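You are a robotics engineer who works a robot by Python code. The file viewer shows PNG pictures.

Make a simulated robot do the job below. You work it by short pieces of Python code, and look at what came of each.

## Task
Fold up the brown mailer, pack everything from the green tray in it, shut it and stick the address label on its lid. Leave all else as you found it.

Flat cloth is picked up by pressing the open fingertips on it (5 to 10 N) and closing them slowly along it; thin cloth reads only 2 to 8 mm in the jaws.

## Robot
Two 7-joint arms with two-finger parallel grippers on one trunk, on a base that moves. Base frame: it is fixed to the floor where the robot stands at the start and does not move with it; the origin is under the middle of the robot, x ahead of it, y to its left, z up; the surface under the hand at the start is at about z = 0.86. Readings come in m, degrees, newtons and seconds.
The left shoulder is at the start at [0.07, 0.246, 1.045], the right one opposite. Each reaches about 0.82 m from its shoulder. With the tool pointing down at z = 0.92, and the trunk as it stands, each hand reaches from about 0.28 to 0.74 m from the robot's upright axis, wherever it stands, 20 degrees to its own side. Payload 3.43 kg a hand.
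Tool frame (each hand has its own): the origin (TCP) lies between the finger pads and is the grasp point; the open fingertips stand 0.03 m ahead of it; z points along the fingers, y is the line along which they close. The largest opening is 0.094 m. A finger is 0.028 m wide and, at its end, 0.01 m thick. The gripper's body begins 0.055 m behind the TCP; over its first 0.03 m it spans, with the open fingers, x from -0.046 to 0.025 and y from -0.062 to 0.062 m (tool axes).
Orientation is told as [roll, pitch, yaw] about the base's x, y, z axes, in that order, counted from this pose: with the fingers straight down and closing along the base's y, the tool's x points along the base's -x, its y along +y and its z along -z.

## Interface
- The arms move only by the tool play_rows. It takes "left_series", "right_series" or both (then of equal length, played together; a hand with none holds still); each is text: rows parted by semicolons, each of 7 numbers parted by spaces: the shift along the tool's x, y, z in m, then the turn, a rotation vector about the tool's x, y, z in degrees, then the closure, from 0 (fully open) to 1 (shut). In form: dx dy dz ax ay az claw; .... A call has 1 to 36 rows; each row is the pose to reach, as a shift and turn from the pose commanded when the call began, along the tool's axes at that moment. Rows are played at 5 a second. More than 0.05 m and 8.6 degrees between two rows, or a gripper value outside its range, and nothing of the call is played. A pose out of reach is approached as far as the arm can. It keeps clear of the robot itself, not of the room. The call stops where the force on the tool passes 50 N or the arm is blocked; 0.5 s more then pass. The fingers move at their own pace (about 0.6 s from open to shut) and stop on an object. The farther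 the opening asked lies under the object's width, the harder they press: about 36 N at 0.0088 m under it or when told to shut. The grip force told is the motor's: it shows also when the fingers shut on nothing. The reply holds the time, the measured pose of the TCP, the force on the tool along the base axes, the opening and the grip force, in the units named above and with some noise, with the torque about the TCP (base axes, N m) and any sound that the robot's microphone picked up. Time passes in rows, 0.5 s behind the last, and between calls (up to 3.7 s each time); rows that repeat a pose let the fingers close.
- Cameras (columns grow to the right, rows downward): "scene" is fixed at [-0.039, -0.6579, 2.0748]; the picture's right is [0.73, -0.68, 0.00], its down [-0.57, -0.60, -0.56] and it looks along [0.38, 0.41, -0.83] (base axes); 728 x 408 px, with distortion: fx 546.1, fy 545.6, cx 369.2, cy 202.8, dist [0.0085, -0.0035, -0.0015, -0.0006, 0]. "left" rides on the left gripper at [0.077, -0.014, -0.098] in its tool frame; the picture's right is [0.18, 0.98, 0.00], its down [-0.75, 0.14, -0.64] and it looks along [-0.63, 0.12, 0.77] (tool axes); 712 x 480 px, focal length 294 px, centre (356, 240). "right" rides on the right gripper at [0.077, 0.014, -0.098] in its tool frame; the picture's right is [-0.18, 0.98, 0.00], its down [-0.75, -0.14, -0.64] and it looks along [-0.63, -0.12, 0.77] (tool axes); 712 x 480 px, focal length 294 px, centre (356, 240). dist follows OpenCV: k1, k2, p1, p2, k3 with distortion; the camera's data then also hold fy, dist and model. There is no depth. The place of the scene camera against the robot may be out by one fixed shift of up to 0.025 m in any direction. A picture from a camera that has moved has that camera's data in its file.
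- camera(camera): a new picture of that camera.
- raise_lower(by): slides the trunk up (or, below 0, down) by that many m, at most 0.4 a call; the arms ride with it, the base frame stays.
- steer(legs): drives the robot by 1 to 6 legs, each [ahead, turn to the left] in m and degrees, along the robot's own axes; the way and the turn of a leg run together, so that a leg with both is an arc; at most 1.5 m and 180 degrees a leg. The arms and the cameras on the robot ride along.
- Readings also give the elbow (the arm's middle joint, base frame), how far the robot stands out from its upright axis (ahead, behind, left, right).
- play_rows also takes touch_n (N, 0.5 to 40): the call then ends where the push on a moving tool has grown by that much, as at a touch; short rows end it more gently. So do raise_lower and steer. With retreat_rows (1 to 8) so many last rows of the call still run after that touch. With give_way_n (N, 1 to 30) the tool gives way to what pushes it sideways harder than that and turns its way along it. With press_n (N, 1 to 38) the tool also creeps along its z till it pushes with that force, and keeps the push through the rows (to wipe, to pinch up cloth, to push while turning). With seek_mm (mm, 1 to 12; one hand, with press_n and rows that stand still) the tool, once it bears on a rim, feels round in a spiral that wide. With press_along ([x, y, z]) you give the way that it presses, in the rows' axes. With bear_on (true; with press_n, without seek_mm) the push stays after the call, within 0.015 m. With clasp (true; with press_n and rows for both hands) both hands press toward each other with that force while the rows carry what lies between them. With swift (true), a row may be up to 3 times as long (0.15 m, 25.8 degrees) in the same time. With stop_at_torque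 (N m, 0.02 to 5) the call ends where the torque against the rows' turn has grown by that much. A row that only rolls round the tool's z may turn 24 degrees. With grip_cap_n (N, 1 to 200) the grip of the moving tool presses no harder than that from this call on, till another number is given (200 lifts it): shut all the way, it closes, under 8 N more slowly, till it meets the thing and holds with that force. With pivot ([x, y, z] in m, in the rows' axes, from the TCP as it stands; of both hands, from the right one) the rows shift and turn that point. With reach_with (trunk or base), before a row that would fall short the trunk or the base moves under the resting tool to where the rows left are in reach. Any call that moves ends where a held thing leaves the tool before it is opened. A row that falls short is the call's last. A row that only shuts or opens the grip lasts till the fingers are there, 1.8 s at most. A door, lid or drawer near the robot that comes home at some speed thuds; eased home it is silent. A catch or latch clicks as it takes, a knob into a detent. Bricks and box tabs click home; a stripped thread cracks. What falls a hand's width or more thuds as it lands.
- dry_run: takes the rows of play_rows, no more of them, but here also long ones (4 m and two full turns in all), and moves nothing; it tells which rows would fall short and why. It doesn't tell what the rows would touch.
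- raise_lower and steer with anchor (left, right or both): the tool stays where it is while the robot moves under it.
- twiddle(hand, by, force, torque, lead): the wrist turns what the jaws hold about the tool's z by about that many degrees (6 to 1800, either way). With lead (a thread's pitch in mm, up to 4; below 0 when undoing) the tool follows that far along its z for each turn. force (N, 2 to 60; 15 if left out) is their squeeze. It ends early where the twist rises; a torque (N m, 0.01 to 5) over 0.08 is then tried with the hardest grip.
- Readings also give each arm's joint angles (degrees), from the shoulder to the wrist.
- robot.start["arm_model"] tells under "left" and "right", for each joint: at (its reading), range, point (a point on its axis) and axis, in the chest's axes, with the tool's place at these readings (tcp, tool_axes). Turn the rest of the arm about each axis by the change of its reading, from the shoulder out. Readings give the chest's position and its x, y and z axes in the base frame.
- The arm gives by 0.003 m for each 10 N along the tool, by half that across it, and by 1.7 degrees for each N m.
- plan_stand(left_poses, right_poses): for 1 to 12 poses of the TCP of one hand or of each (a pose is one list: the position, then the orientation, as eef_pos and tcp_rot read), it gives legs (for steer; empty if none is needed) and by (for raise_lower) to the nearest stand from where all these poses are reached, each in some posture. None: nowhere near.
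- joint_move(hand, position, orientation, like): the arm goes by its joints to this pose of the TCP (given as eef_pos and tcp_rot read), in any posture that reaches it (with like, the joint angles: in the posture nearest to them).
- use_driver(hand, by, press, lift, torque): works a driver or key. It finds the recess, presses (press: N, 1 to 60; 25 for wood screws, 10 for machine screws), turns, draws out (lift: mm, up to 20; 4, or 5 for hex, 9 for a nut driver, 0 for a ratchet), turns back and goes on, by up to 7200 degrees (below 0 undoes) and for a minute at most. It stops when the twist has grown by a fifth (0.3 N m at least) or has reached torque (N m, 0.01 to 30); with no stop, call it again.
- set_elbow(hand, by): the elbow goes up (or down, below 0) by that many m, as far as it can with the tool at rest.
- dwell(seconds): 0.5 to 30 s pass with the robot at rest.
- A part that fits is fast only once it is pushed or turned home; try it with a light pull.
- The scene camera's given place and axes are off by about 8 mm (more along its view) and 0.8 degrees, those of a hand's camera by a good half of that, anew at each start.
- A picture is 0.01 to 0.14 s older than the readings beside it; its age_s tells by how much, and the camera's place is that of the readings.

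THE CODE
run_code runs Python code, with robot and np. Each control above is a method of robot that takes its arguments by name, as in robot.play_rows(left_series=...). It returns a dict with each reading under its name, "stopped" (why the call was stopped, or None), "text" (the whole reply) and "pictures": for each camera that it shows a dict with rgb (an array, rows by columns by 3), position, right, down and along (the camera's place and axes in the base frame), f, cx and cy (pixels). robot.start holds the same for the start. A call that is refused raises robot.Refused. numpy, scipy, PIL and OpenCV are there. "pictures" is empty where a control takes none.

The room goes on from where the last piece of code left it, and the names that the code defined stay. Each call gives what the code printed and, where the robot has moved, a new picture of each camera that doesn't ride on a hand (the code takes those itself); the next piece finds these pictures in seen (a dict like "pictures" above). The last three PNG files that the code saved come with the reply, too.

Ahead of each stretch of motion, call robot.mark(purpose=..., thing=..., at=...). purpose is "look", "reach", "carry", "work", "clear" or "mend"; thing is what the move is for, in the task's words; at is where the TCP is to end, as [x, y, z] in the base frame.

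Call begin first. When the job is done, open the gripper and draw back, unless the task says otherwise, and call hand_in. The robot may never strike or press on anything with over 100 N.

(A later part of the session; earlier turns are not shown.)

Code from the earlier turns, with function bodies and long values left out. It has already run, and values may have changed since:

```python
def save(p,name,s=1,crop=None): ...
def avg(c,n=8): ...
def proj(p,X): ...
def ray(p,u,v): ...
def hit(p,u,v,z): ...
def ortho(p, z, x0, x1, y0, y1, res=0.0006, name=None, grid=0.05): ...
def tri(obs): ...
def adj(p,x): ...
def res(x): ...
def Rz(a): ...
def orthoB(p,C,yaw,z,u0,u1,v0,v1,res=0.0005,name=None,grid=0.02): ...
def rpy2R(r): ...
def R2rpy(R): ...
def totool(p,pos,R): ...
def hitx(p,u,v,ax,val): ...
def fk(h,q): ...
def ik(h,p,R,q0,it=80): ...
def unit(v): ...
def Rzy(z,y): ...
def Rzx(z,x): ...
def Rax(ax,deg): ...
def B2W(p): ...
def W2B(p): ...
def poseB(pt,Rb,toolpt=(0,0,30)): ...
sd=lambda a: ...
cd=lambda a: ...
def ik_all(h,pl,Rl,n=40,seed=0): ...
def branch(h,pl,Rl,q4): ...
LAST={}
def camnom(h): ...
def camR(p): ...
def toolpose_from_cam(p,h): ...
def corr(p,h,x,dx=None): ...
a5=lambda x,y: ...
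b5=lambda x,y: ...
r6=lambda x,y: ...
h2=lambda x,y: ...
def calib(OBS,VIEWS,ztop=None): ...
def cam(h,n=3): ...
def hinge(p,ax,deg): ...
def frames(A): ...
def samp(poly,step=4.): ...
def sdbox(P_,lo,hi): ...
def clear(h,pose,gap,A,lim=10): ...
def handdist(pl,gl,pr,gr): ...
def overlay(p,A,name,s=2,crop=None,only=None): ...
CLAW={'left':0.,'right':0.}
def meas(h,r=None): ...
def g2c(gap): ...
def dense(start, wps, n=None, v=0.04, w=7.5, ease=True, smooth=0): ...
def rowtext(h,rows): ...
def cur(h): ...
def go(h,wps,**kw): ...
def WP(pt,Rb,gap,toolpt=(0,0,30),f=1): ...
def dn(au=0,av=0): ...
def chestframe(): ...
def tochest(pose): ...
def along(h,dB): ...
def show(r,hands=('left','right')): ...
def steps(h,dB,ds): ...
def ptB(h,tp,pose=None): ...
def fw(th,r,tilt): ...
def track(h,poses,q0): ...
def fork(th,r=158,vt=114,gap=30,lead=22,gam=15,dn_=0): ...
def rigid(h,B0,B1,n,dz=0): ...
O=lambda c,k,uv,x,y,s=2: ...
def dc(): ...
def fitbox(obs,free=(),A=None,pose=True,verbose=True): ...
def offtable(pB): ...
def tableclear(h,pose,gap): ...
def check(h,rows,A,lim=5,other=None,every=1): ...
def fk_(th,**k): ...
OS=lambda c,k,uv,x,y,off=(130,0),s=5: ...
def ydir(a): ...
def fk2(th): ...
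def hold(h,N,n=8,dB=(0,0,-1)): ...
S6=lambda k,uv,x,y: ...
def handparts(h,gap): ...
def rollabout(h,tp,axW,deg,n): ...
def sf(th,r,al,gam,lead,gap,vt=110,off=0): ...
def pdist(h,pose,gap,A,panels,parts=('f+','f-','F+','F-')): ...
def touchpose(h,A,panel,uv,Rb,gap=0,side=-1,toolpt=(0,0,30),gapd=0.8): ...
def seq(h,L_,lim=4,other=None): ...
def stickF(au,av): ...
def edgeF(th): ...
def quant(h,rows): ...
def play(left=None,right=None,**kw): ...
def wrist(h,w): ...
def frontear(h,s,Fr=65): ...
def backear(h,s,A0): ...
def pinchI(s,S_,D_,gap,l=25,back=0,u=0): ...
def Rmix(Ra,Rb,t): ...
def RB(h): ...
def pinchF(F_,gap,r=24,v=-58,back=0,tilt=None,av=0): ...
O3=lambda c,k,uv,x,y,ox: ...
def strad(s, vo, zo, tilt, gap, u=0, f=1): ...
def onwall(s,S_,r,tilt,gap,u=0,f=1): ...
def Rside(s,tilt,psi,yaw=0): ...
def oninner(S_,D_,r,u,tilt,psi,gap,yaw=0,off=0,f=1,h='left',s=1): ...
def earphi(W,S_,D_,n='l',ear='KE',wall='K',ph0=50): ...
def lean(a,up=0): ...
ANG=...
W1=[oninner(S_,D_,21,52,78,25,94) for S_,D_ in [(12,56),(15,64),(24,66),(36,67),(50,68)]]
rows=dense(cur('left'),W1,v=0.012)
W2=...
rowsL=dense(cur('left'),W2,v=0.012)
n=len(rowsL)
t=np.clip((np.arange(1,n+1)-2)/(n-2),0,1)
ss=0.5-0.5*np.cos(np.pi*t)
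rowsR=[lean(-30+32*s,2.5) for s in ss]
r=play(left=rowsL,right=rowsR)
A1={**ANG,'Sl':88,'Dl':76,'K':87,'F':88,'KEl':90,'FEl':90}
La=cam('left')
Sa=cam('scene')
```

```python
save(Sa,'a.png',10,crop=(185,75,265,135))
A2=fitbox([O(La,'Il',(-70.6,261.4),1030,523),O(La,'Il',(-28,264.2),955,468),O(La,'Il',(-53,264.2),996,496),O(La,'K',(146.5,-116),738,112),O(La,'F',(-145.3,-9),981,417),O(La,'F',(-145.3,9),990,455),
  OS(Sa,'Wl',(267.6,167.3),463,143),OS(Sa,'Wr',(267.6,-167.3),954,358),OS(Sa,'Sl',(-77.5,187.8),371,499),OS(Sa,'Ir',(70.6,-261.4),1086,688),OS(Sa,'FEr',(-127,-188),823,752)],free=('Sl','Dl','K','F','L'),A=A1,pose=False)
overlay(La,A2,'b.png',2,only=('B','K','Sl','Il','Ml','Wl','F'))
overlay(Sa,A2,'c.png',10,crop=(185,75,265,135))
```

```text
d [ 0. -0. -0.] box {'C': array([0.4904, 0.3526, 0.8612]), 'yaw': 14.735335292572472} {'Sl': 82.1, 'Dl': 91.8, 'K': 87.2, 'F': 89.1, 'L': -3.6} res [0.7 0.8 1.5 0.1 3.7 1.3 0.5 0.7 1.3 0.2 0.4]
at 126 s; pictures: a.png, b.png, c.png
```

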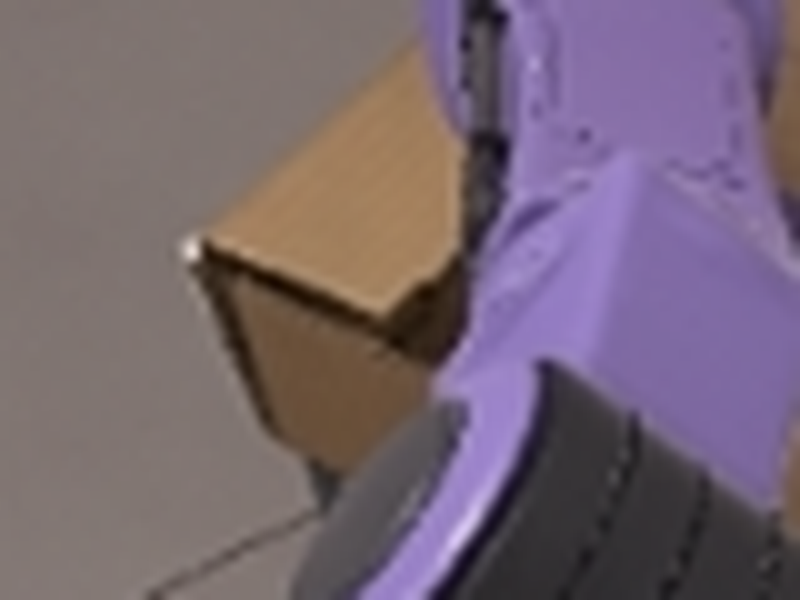

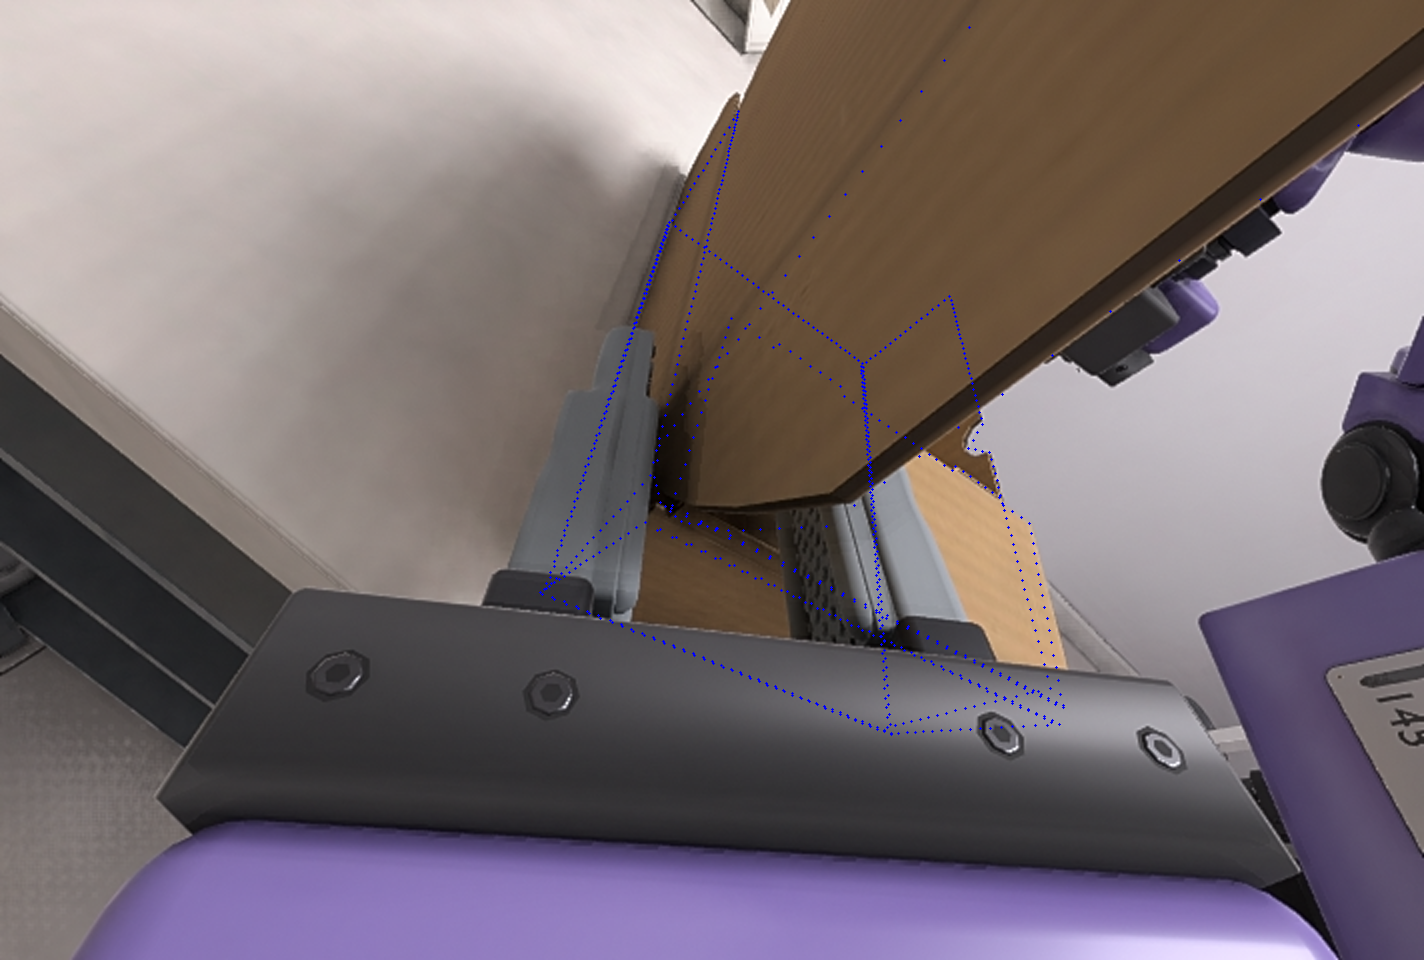

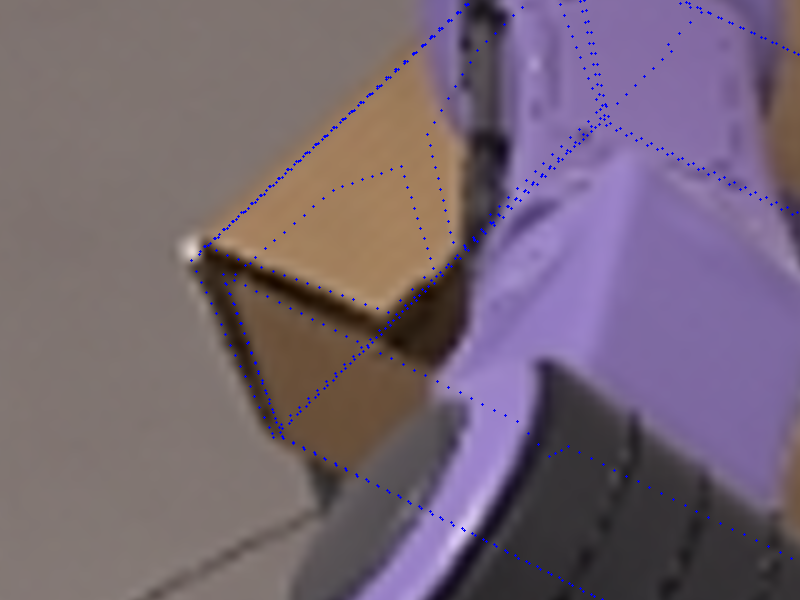

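```python
ANG.update(A2);ANG.update(KEl=88,FEl=88)
c0=ptB('left',(-14,15.5,30));print(c0)
w=WP((c0[0]-1,c0[1]-9.5,c0[2]-1),Rside(1,82,25),31,(-14,15.5,30))
rows=dense(cur('left'),[w],n=4);rows=[(p,R,CLAW['left']) for p,R,c in rows];rows+=[rows[-1]]*3
A1={**ANG,'Sl':90,'Dl':97}
print(clear('left',(w[0]-np.array([0,0,0.008]),w[1]),31,A1,12))
robot.mark(purpose='work',thing='left side of the brown mailer',at=(w[0]-np.array([0,0,0.008])).round(4).tolist())
r=play(left=rows,press_n=12,press_along=along('left',(0,0,-1)),bear_on=True)
print(np.round(ptB('left',(-14,15.5,30)),1))
La=cam('left');Sa=cam('scene')
overlay(La,A1,'a.png',2,only=('B','K','Sl','Il','Ml','F'));overlay(Sa,A1,'b.png',5,crop=(130,0,370,180))
```

```text
[52.     97.0533 78.69  ]
[(-0.4, 'f-', 'K'), (-0.2, 'f-', 'KEl'), (0.1, 'F-', 'Sl'), (0.8, 'f+', 'Il'), (1.2, 'f+', 'Ml'), (1.5, 'F-', 'Wl'), (1.8, 'f-', 'Sl'), (2.0, 'F-', 'K'), (2.4, 'F-', 'KEl'), (2.7, 'F+', 'Ml'), (3.1, 'f-', 'L'), (3.5, 'F+', 'Il'), (3.6, 'f-', 'Wl'), (4.2, 'F+', 'Sl'), (5.7, 'F-', 'Ml'), (5.9, 'f+', 'Sl'), (7.2, 'F+', 'KEl'), (7.7, 'f-', 'Ml'), (8.5, 'F-', 'Il'), (8.8, 'f+', 'KEl'), (9.8, 'f-', 'Il'), (9.9, 'F-', 'L'), (11.9, 'body', 'Wl')]
t 128.6 stopped: None
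  >> left_mean force: [-0.29, 0.23, 9.03]
  >> left_still pressing with: 12
  >> right_mean force: [3.72, -1.29, 14.47]
  >> stops so far: 1, the hardest at 82 N
  left tipB [70.2 85.2 79. ] [ 72.   63.7 178.4] F_B [-3.1 -0.   8.4] T [-0.11, 0.21, 0.02] gap 0.0317 3.7 q [102, 34, 57, 72, 41, -63, 112]
  right tipB [-81.2 -55.   23.2] [  3.2   0.1 104.5] F_B [ 4.3 -2.4 13.6] T [0.19, -0.29, -0.03] gap 0.0073 36.3 q [136, 24, 44, 100, -24, -80, -22]
[49.8 86.7 73.1]
at 129 s; pictures: scene, a.png, b.png
```

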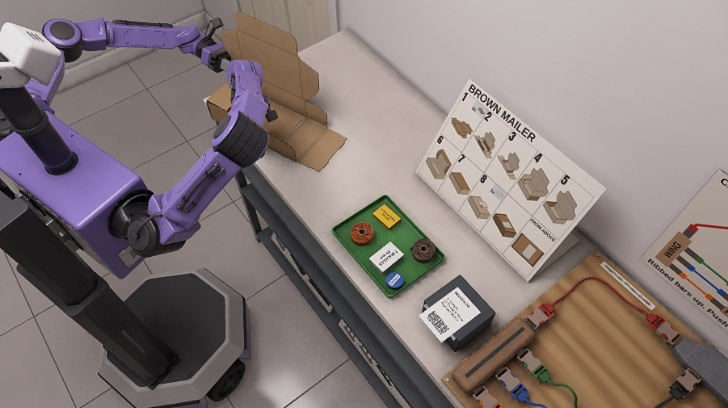

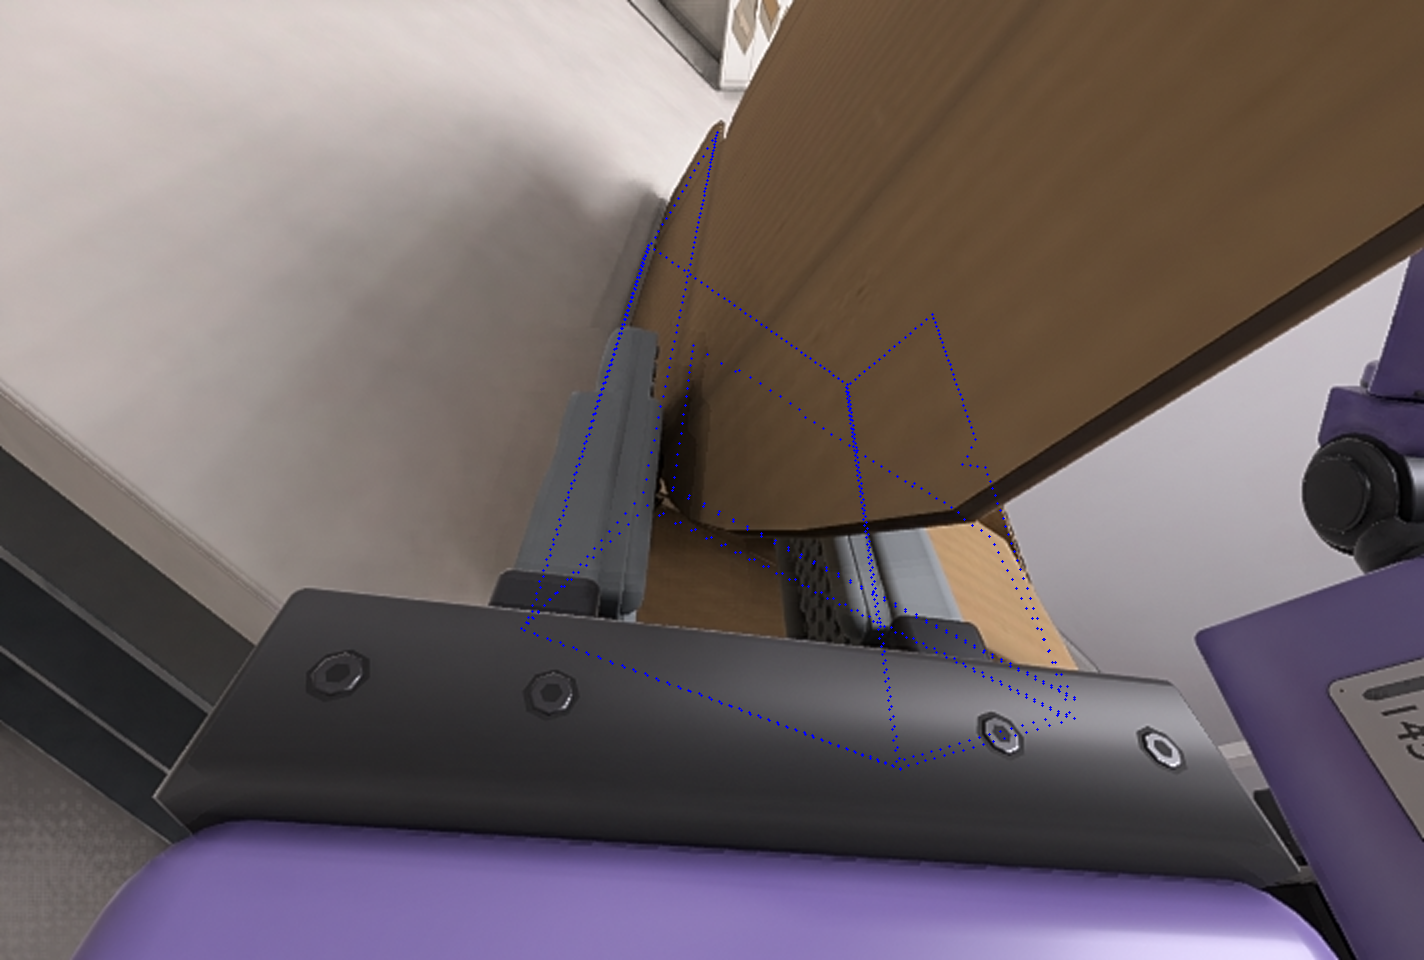

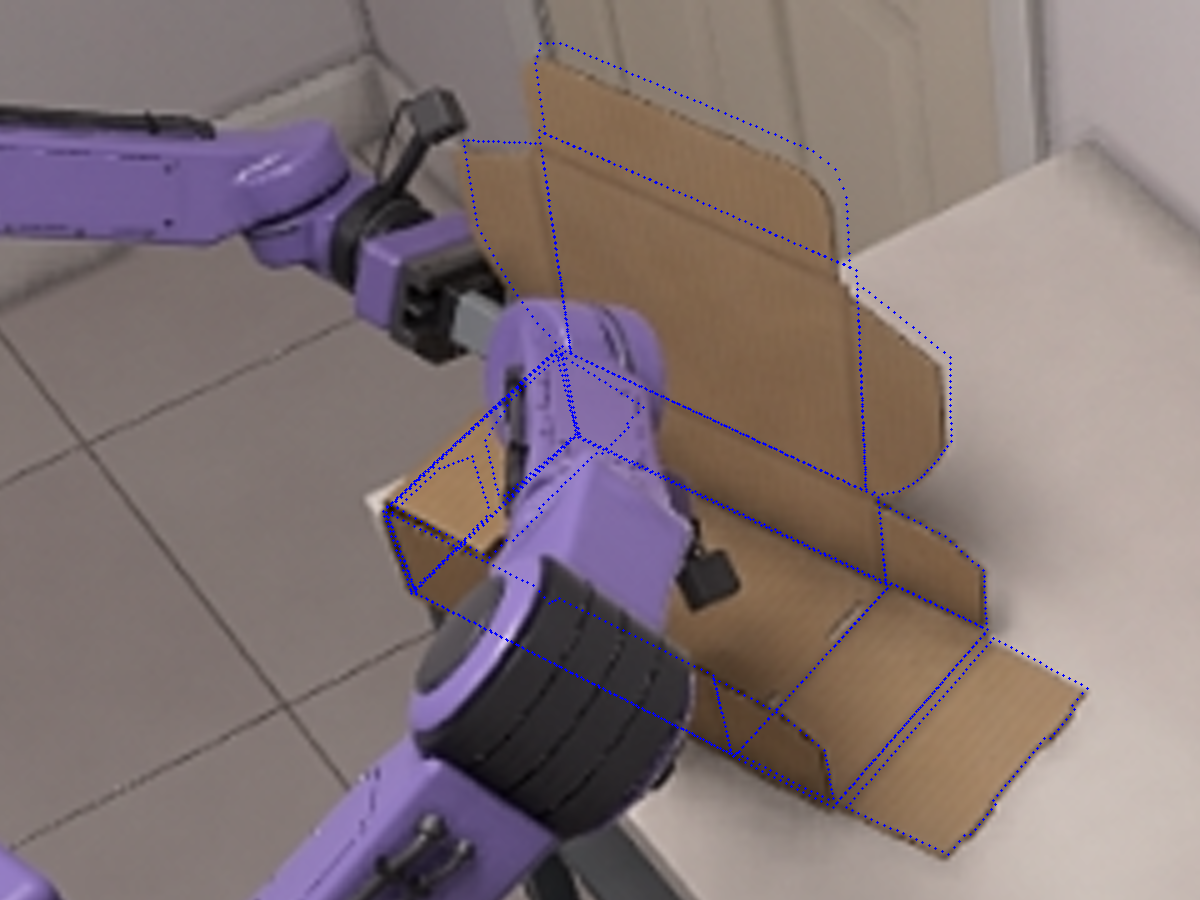

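```python
ANG.update(Sl=89.5,Dl=94,K=88,L=-2,KEl=90,FEl=90)
RI=lambda t:Rzy((0,sd(t),-cd(t)),(-1,0,0))
def pushI(ab,uo,gap,t=10,r=55,off=0,f=1):
    # right inner finger's left tip edge on the left inner wall (abs angle ab); uo = u of the outer pad
    D_=ab-90;T=frames({**ANG,'Sl':90,'Dl':D_})['Il'];P_=(T@np.array([0,194.3+r,-1.6-off,1]))[:3]
    return WP((uo,P_[1],P_[2]),RI(t),gap,(-14,gap/2,30),f)
w0=WP((-84,-55,30),Rzy(dn(-1,2),(-1,0,0)),34,f=0.7)
w1=WP((-76,-35,66),RI(4),60)
w2=WP((-68,5,86),RI(8),76)
w3=pushI(184,-106,76,off=7)
rows=dense(cur('right'),[w0,w1,w2,w3],v=0.03)
A1={**ANG,'F':78}
print(len(rows));check('right',rows,A1,lim=6)
for x in track('right',[w0,w2,w3,pushI(230,-78,54),pushI(270,-78,54)],LAST['right_joint angles']): print(x)
robot.mark(purpose='reach',thing='left inner wall of the brown mailer',at=rows[-1][0].round(4).tolist())
r=play(right=rows);show(r,('left',))
Ra=cam('right');Sa=cam('scene');La=cam('left')
overlay(Ra,A1,'a.png',2,only=('B','K','Sl','Il','F'));overlay(Sa,A1,'b.png',5,crop=(130,0,370,180));overlay(La,A1,'c.png',2,only=('B','K','Sl','Il','Ml','F'))
```

```text
8
0 [-83. -56.  19.] [(-8.2, 'F+', 'F'), (-2.8, 'f+', 'F'), (0.9, 'f-', 'F')]  
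1 [-83. -55.  25.] [(-1.6, 'F+', 'F'), (3.3, 'f+', 'F')]  
7 [-68.  45.  74.] [(5.7, 'f-', 'Il')]  
([137, 27, 44, 103, -27, -78, -23], np.float64(0.0))
([137, 22, 51, 95, -18, -81, -22], np.float64(0.1))
([135, 18, 53, 93, -18, -77, -21], np.float64(0.0))
([128, 13, 52, 90, -22, -71, -23], np.float64(0.0))
([126, 7, 53, 86, -22, -70, -21], np.float64(0.0))
t 131.3 stopped: None
  >> left_still pressing with: 12
  >> stops so far: 1, the hardest at 82 N
  left tipB [70.4 85.1 78.3] [ 72.2  63.6 178.6] F_B [-2.6  1.2 12. ] T [-0.13, 0.21, 0.0] gap 0.0321 4.5 q [102, 34, 58, 72, 41, -63, 112]
  right tipB [-68.9  44.6  73.4] [  0.2  -9.9 105. ] F_B [-0.4 -0.9 -0.5] T [-0.01, 0.01, 0.0] gap 0.0761 0.1 q [134, 18, 53, 94, -18, -77, -21]
  err right [-1.1  0.6 -1.9] [-0.13  0.13  0.27]
t 131.3 stopped: None
  >> left_still pressing with: 12
  >> stops so far: 1, the hardest at 82 N
  left tipB [70.4 85.1 78.3] [ 72.2  63.6 178.6] F_B [-2.6  1.2 12. ] T [-0.13, 0.21, 0.0] gap 0.0321 4.5 q [102, 34, 58, 72, 41, -63, 112]
at 131 s; pictures: scene, a.png, b.png, c.png
```

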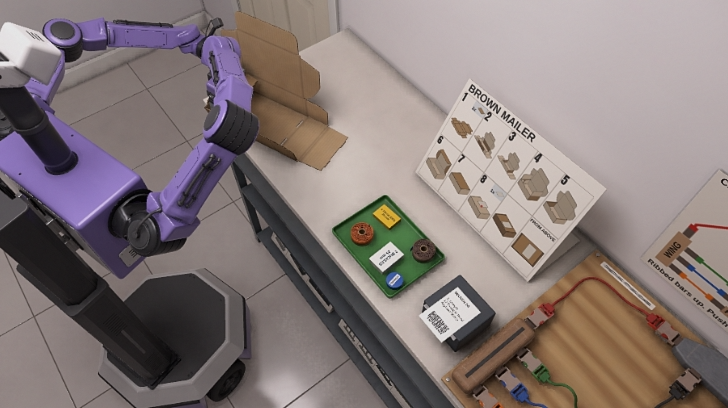

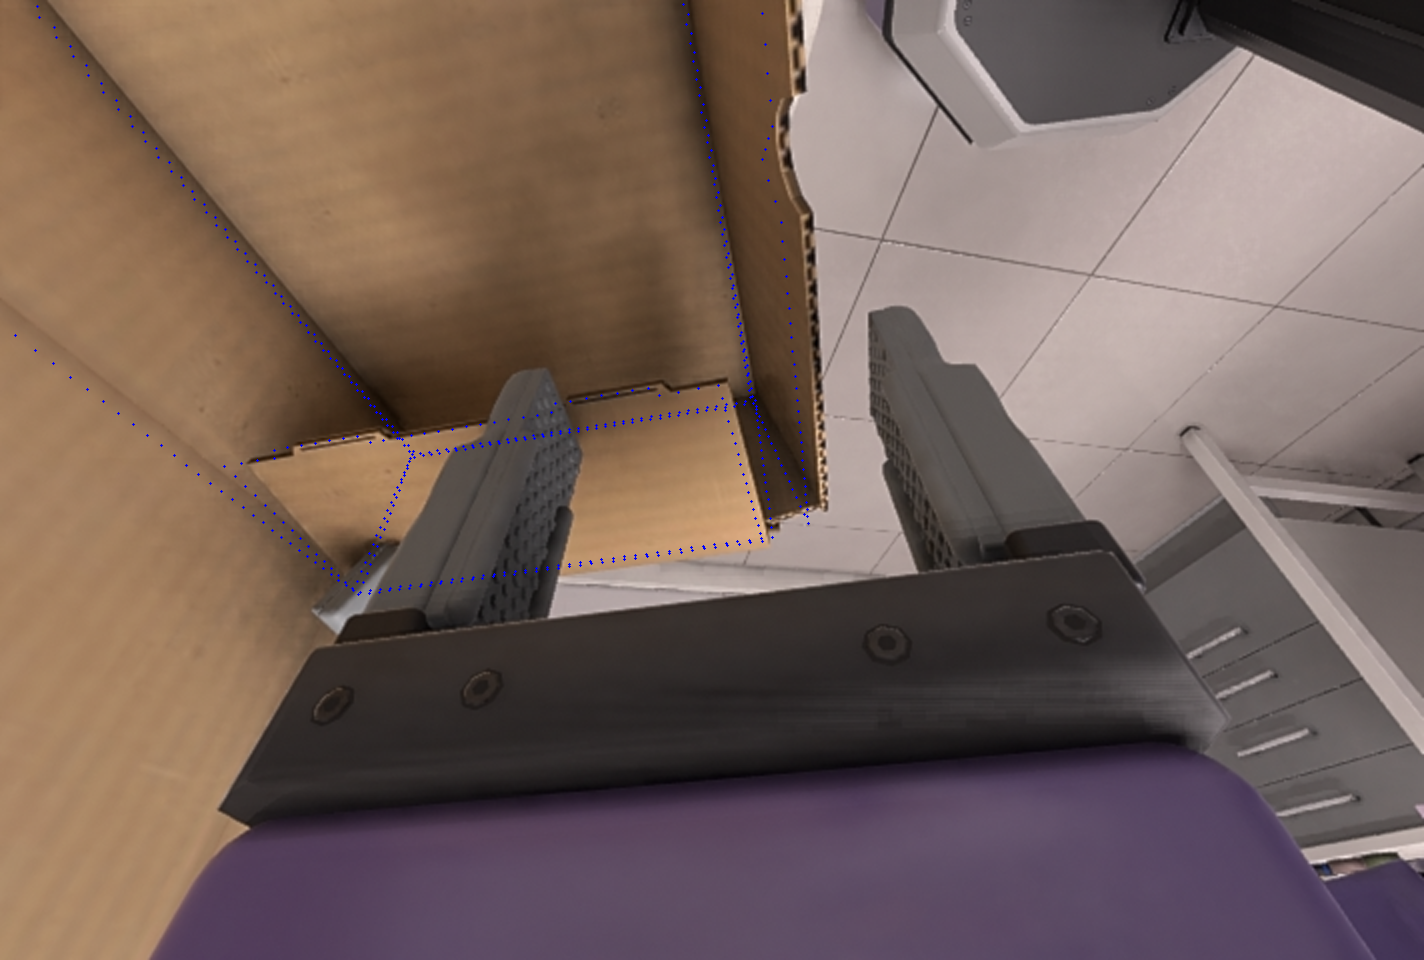

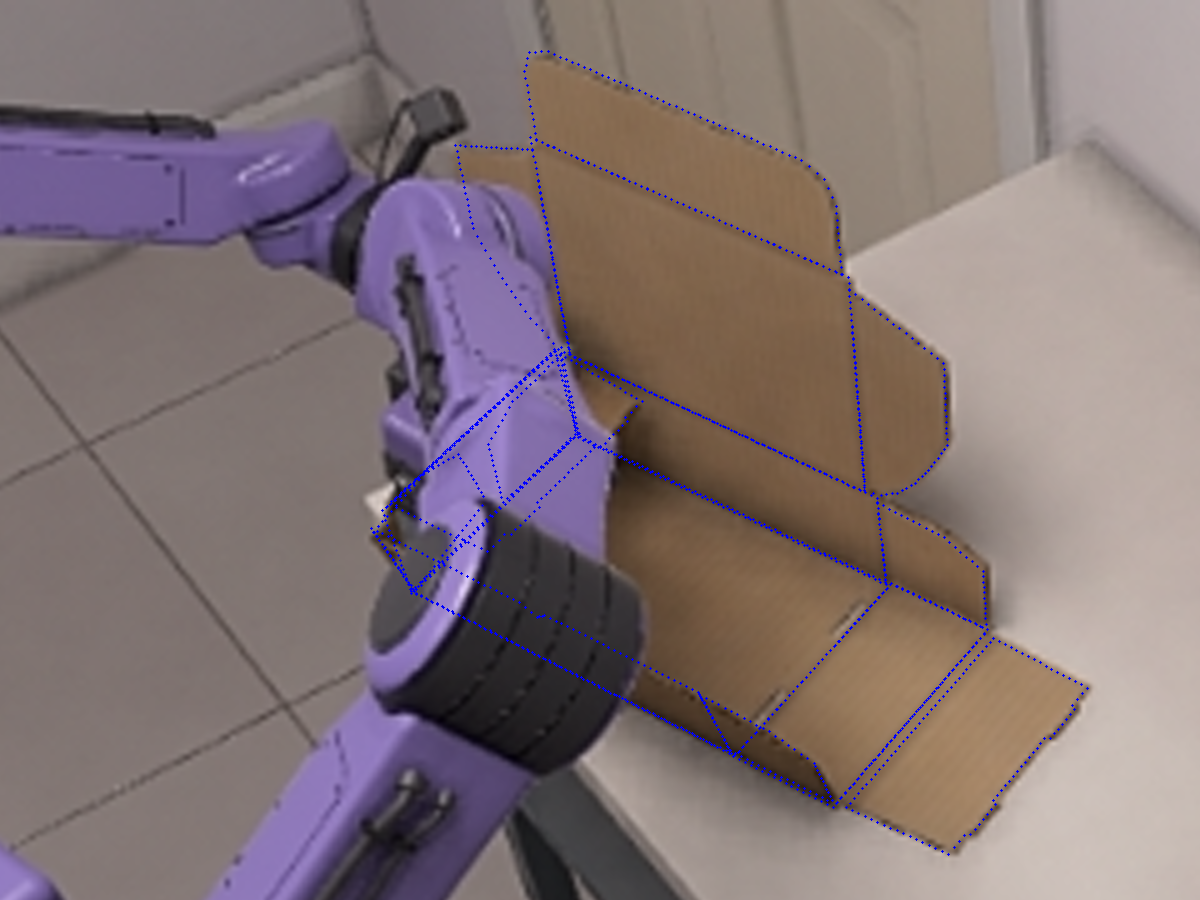

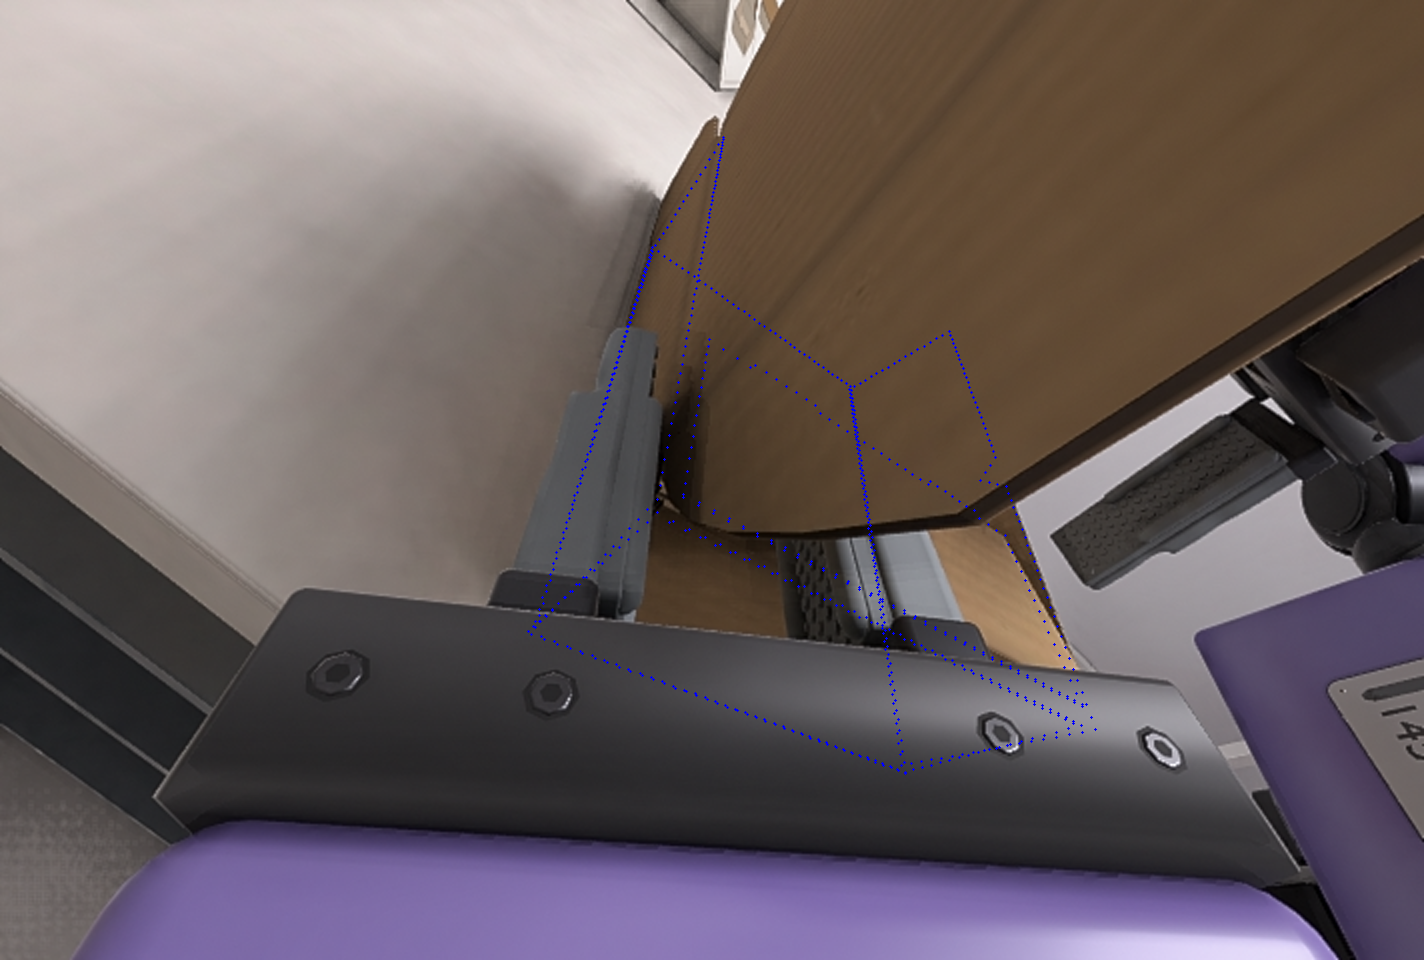

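```python
def pushI(ab,uo,gap,t=10,r=55,off=0,f=1,tu=0):
    D_=ab-90;T=frames({**ANG,'Sl':90,'Dl':D_})['Il'];P_=(T@np.array([0,194.3+r,-1.6-off,1]))[:3]
    return WP((uo+gap,P_[1],P_[2]),Rax((0,1,0),-tu)@RI(t),gap,(-14,-gap/2,30),f)
W=[pushI(183,-108,76,tu=5),pushI(194,-105,74,tu=8),pushI(203,-92,62,tu=5),pushI(215,-84,54),pushI(231,-83,54),pushI(246,-83,54)]
seq('right',[(w,{**ANG,'Sl':90,'Dl':ab-90,'F':F_}) for w,ab,F_ in zip(W,(183,194,203,215,231,246),(73,73,80,87,88,88))],lim=6)
print([np.round(ptB('right',(0,94*(1-w[2])/2,30),w)) for w in W])
rows=dense(cur('right'),W,v=0.007);print(len(rows))
robot.mark(purpose='work',thing='left inner wall of the brown mailer',at=rows[-1][0].round(4).tolist())
r=play(right=rows,touch_n=22)
Ra=cam('right');Sa=cam('scene');La=cam('left')
A1={**ANG,'F':88,'Dl':156}
overlay(Ra,A1,'a.png',2,only=('B','K','Sl','Il','F'));overlay(Sa,A1,'b.png',5,crop=(130,0,370,180));overlay(La,A1,'c.png',2,only=('B','K','Sl','Il','Ml','F'))
```

```text
0 [-70  45  65] [(-0.9, 'f-', 'Il')]  
1 [-67  46  52] [(1.0, 'f-', 'Il')]  
2 [-61  49  46] [(1.0, 'f-', 'Il'), (4.8, 'F+', 'F'), (5.0, 'f+', 'F')]  
3 [-57  54  38] [(1.1, 'f-', 'Il'), (1.7, 'F+', 'F'), (3.7, 'f+', 'F')]  
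4 [-56  64  26] [(1.3, 'f-', 'Il'), (1.9, 'F+', 'F'), (4.3, 'f+', 'F')]  
5 [-56  76  17] [(1.3, 'f-', 'Il'), (1.9, 'F+', 'F'), (4.6, 'f+', 'F')]  
[array([-107.,   45.,   62.]), array([-104.,   46.,   47.]), array([-92.,  49.,  43.]), array([-84.,  54.,  38.]), array([-83.,  64.,  26.]), array([-83.,  76.,  17.])]
13
t 133.5 stopped: stopped in row 7 (right hand): the force on the tool changed by as much as was asked; the commanded pose now lies on the row's line, as far along as the tool got
  >> left_still pressing with: 12
  >> stops so far: 1, the hardest at 82 N
  >> stopped in row 7 (right hand): the force on the tool changed by as much as was asked; the commanded pose now lies on the row's line, as far along as the tool got
  left tipB [70.  86.1 79.1] [ 72.1  63.8 179. ] F_B [ 1.7  0.8 12.3] T [-0.03, 0.21, 0.02] gap 0.0312 2.3 q [101, 34, 58, 72, 41, -62, 112]
  right tipB [-66.2  47.4  56.2] [ -7.1 -10.6 106.4] F_B [-8.1 -3.6  4.3] T [0.08, 0.07, 0.07] gap 0.0554 5.8 q [136, 19, 51, 100, -28, -65, -21]
at 134 s; pictures: scene, a.png, b.png, c.png
```

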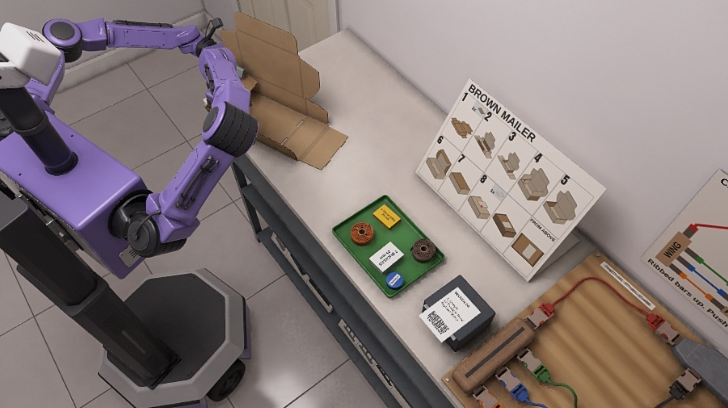

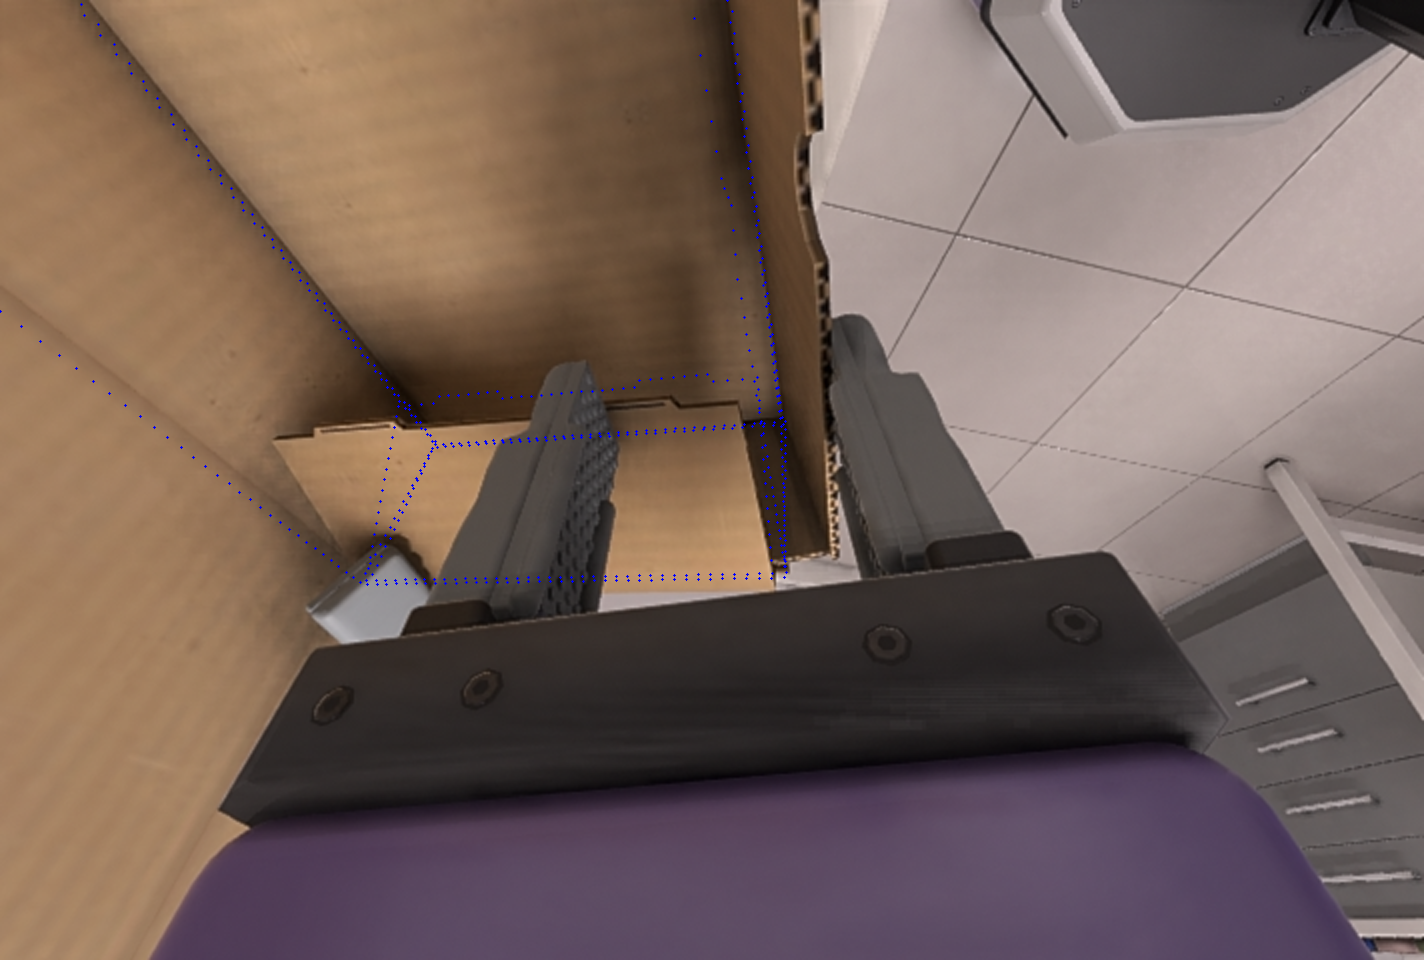

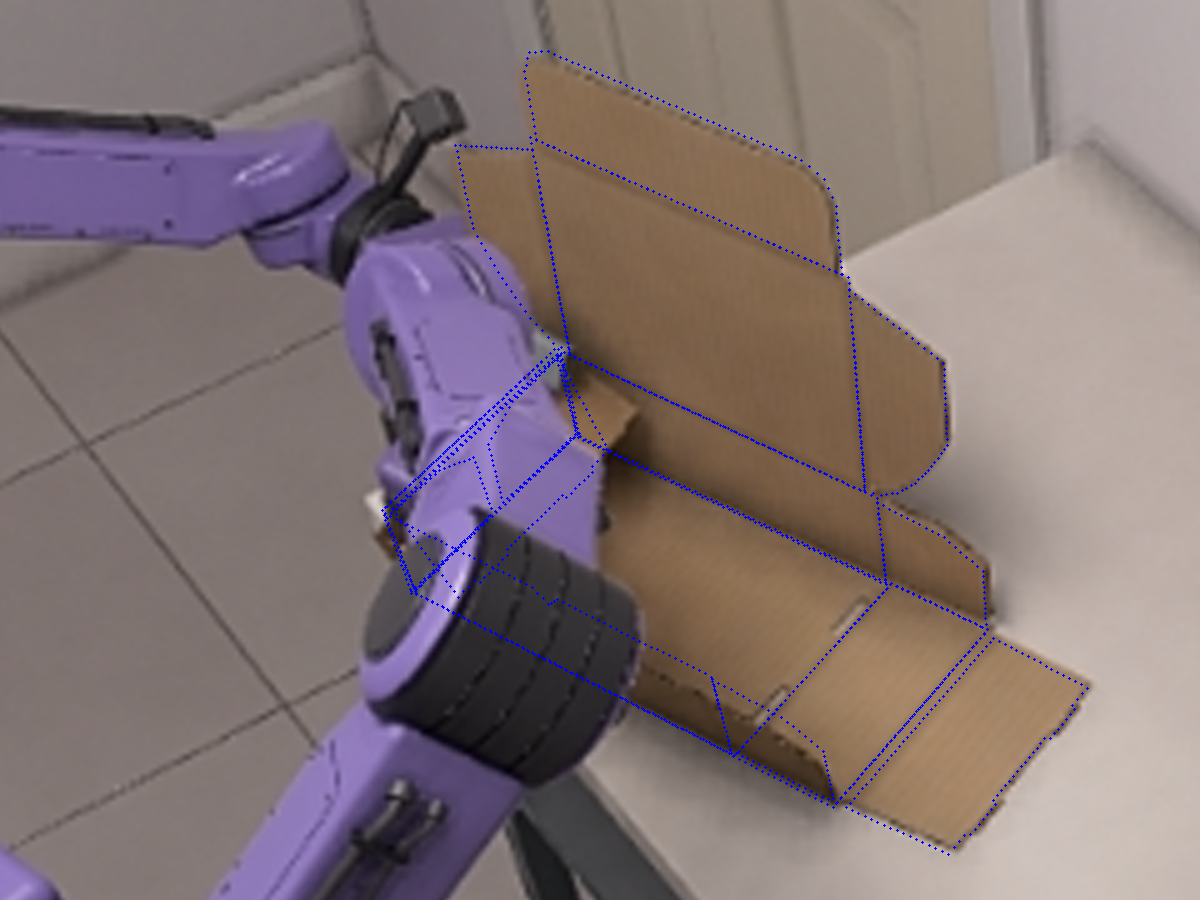

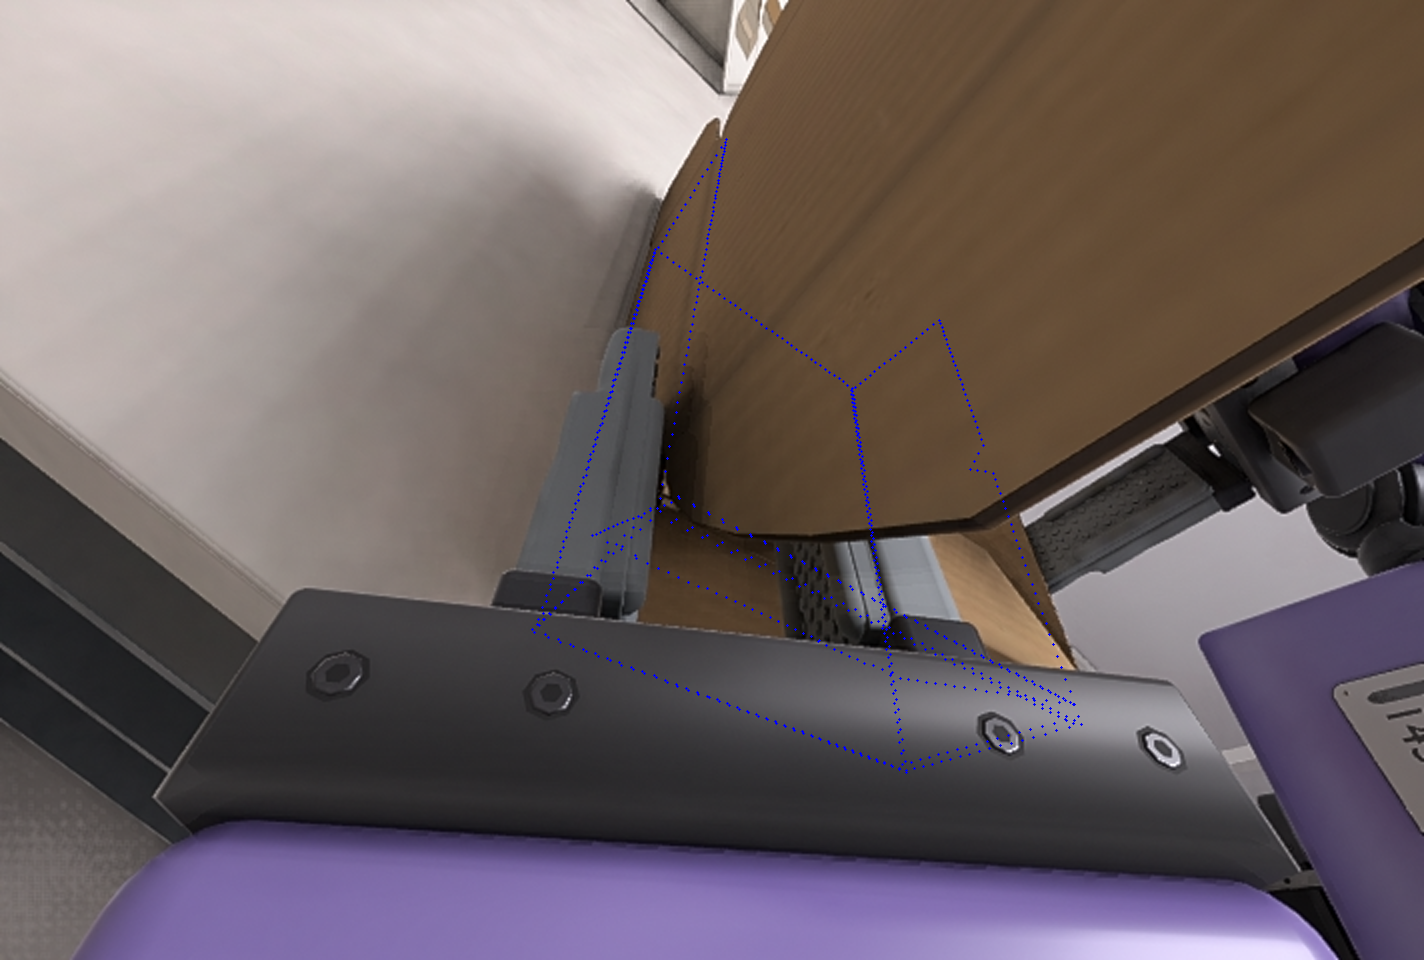

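```python
CLAW['right']=g2c(55.4)
print(np.round(ptB('right',(0,27.7,30)),1))
def outer(u,v,z,tu,gap=76,t=10,f=1): return WP((u,v,z),Rax((0,1,0),-tu)@RI(t),gap,(0,gap/2,30),f)
wa=outer(-98,52,54,15);wb=outer(-97,68,55,17);wc=outer(-81,68,56,17)
seq('right',[(wa,{**ANG,'F':75}),(wb,{**ANG,'F':75}),(wc,{**ANG,'F':88})],lim=8)
rows=dense(cur('right'),[wa,wb],v=0.012)
rows=[(p,R,g2c(76)) for p,R,c in rows]
rows2=dense(wb,[wc],v=0.004)
print(len(rows),len(rows2))
robot.mark(purpose='mend',thing='front wall of the brown mailer',at=wc[0].round(4).tolist())
r=play(right=rows+rows2,touch_n=24)
print(np.round(ptB('right',(0,38,30)),1))
Ra=cam('right');Sa=cam('scene')
A1={**ANG,'F':88}
overlay(Ra,A1,'a.png',2,only=('B','K','Sl','Il','F'));overlay(Sa,A1,'b.png',5,crop=(130,0,370,180))
```

```text
[-93.4  47.6  51.7]
0 [-61  52  64] [(4.3, 'f-', 'Il'), (6.4, 'f+', 'F')]  
1 [-61  68  66] [(5.1, 'f+', 'F'), (6.1, 'f-', 'Il')]  
2 [-45  68  67] [(2.2, 'f+', 'F'), (7.1, 'f-', 'Il')]  
5 7
t 136.5 stopped: None
  >> left_still pressing with: 12
  >> stops so far: 1, the hardest at 82 N
  left tipB [70.2 86.4 79.5] [ 72.5  63.7 179. ] F_B [-0.2  0.3 11.6] T [-0.1, 0.25, 0.02] gap 0.0315 4.0 q [101, 34, 58, 72, 41, -63, 112]
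  right tipB [-42.5  68.   67.5] [-16.4  -9.4 107.6] F_B [-4.5 -0.4  2.5] T [-0.11, 0.25, -0.03] gap 0.0769 1.6 q [140, 14, 50, 101, -36, -57, -18]
  err right [ 1.7  0.3 -0. ] [-0.43  0.76 -0.02]
[-81.  68.  56.]
at 136 s; pictures: scene, a.png, b.png
```

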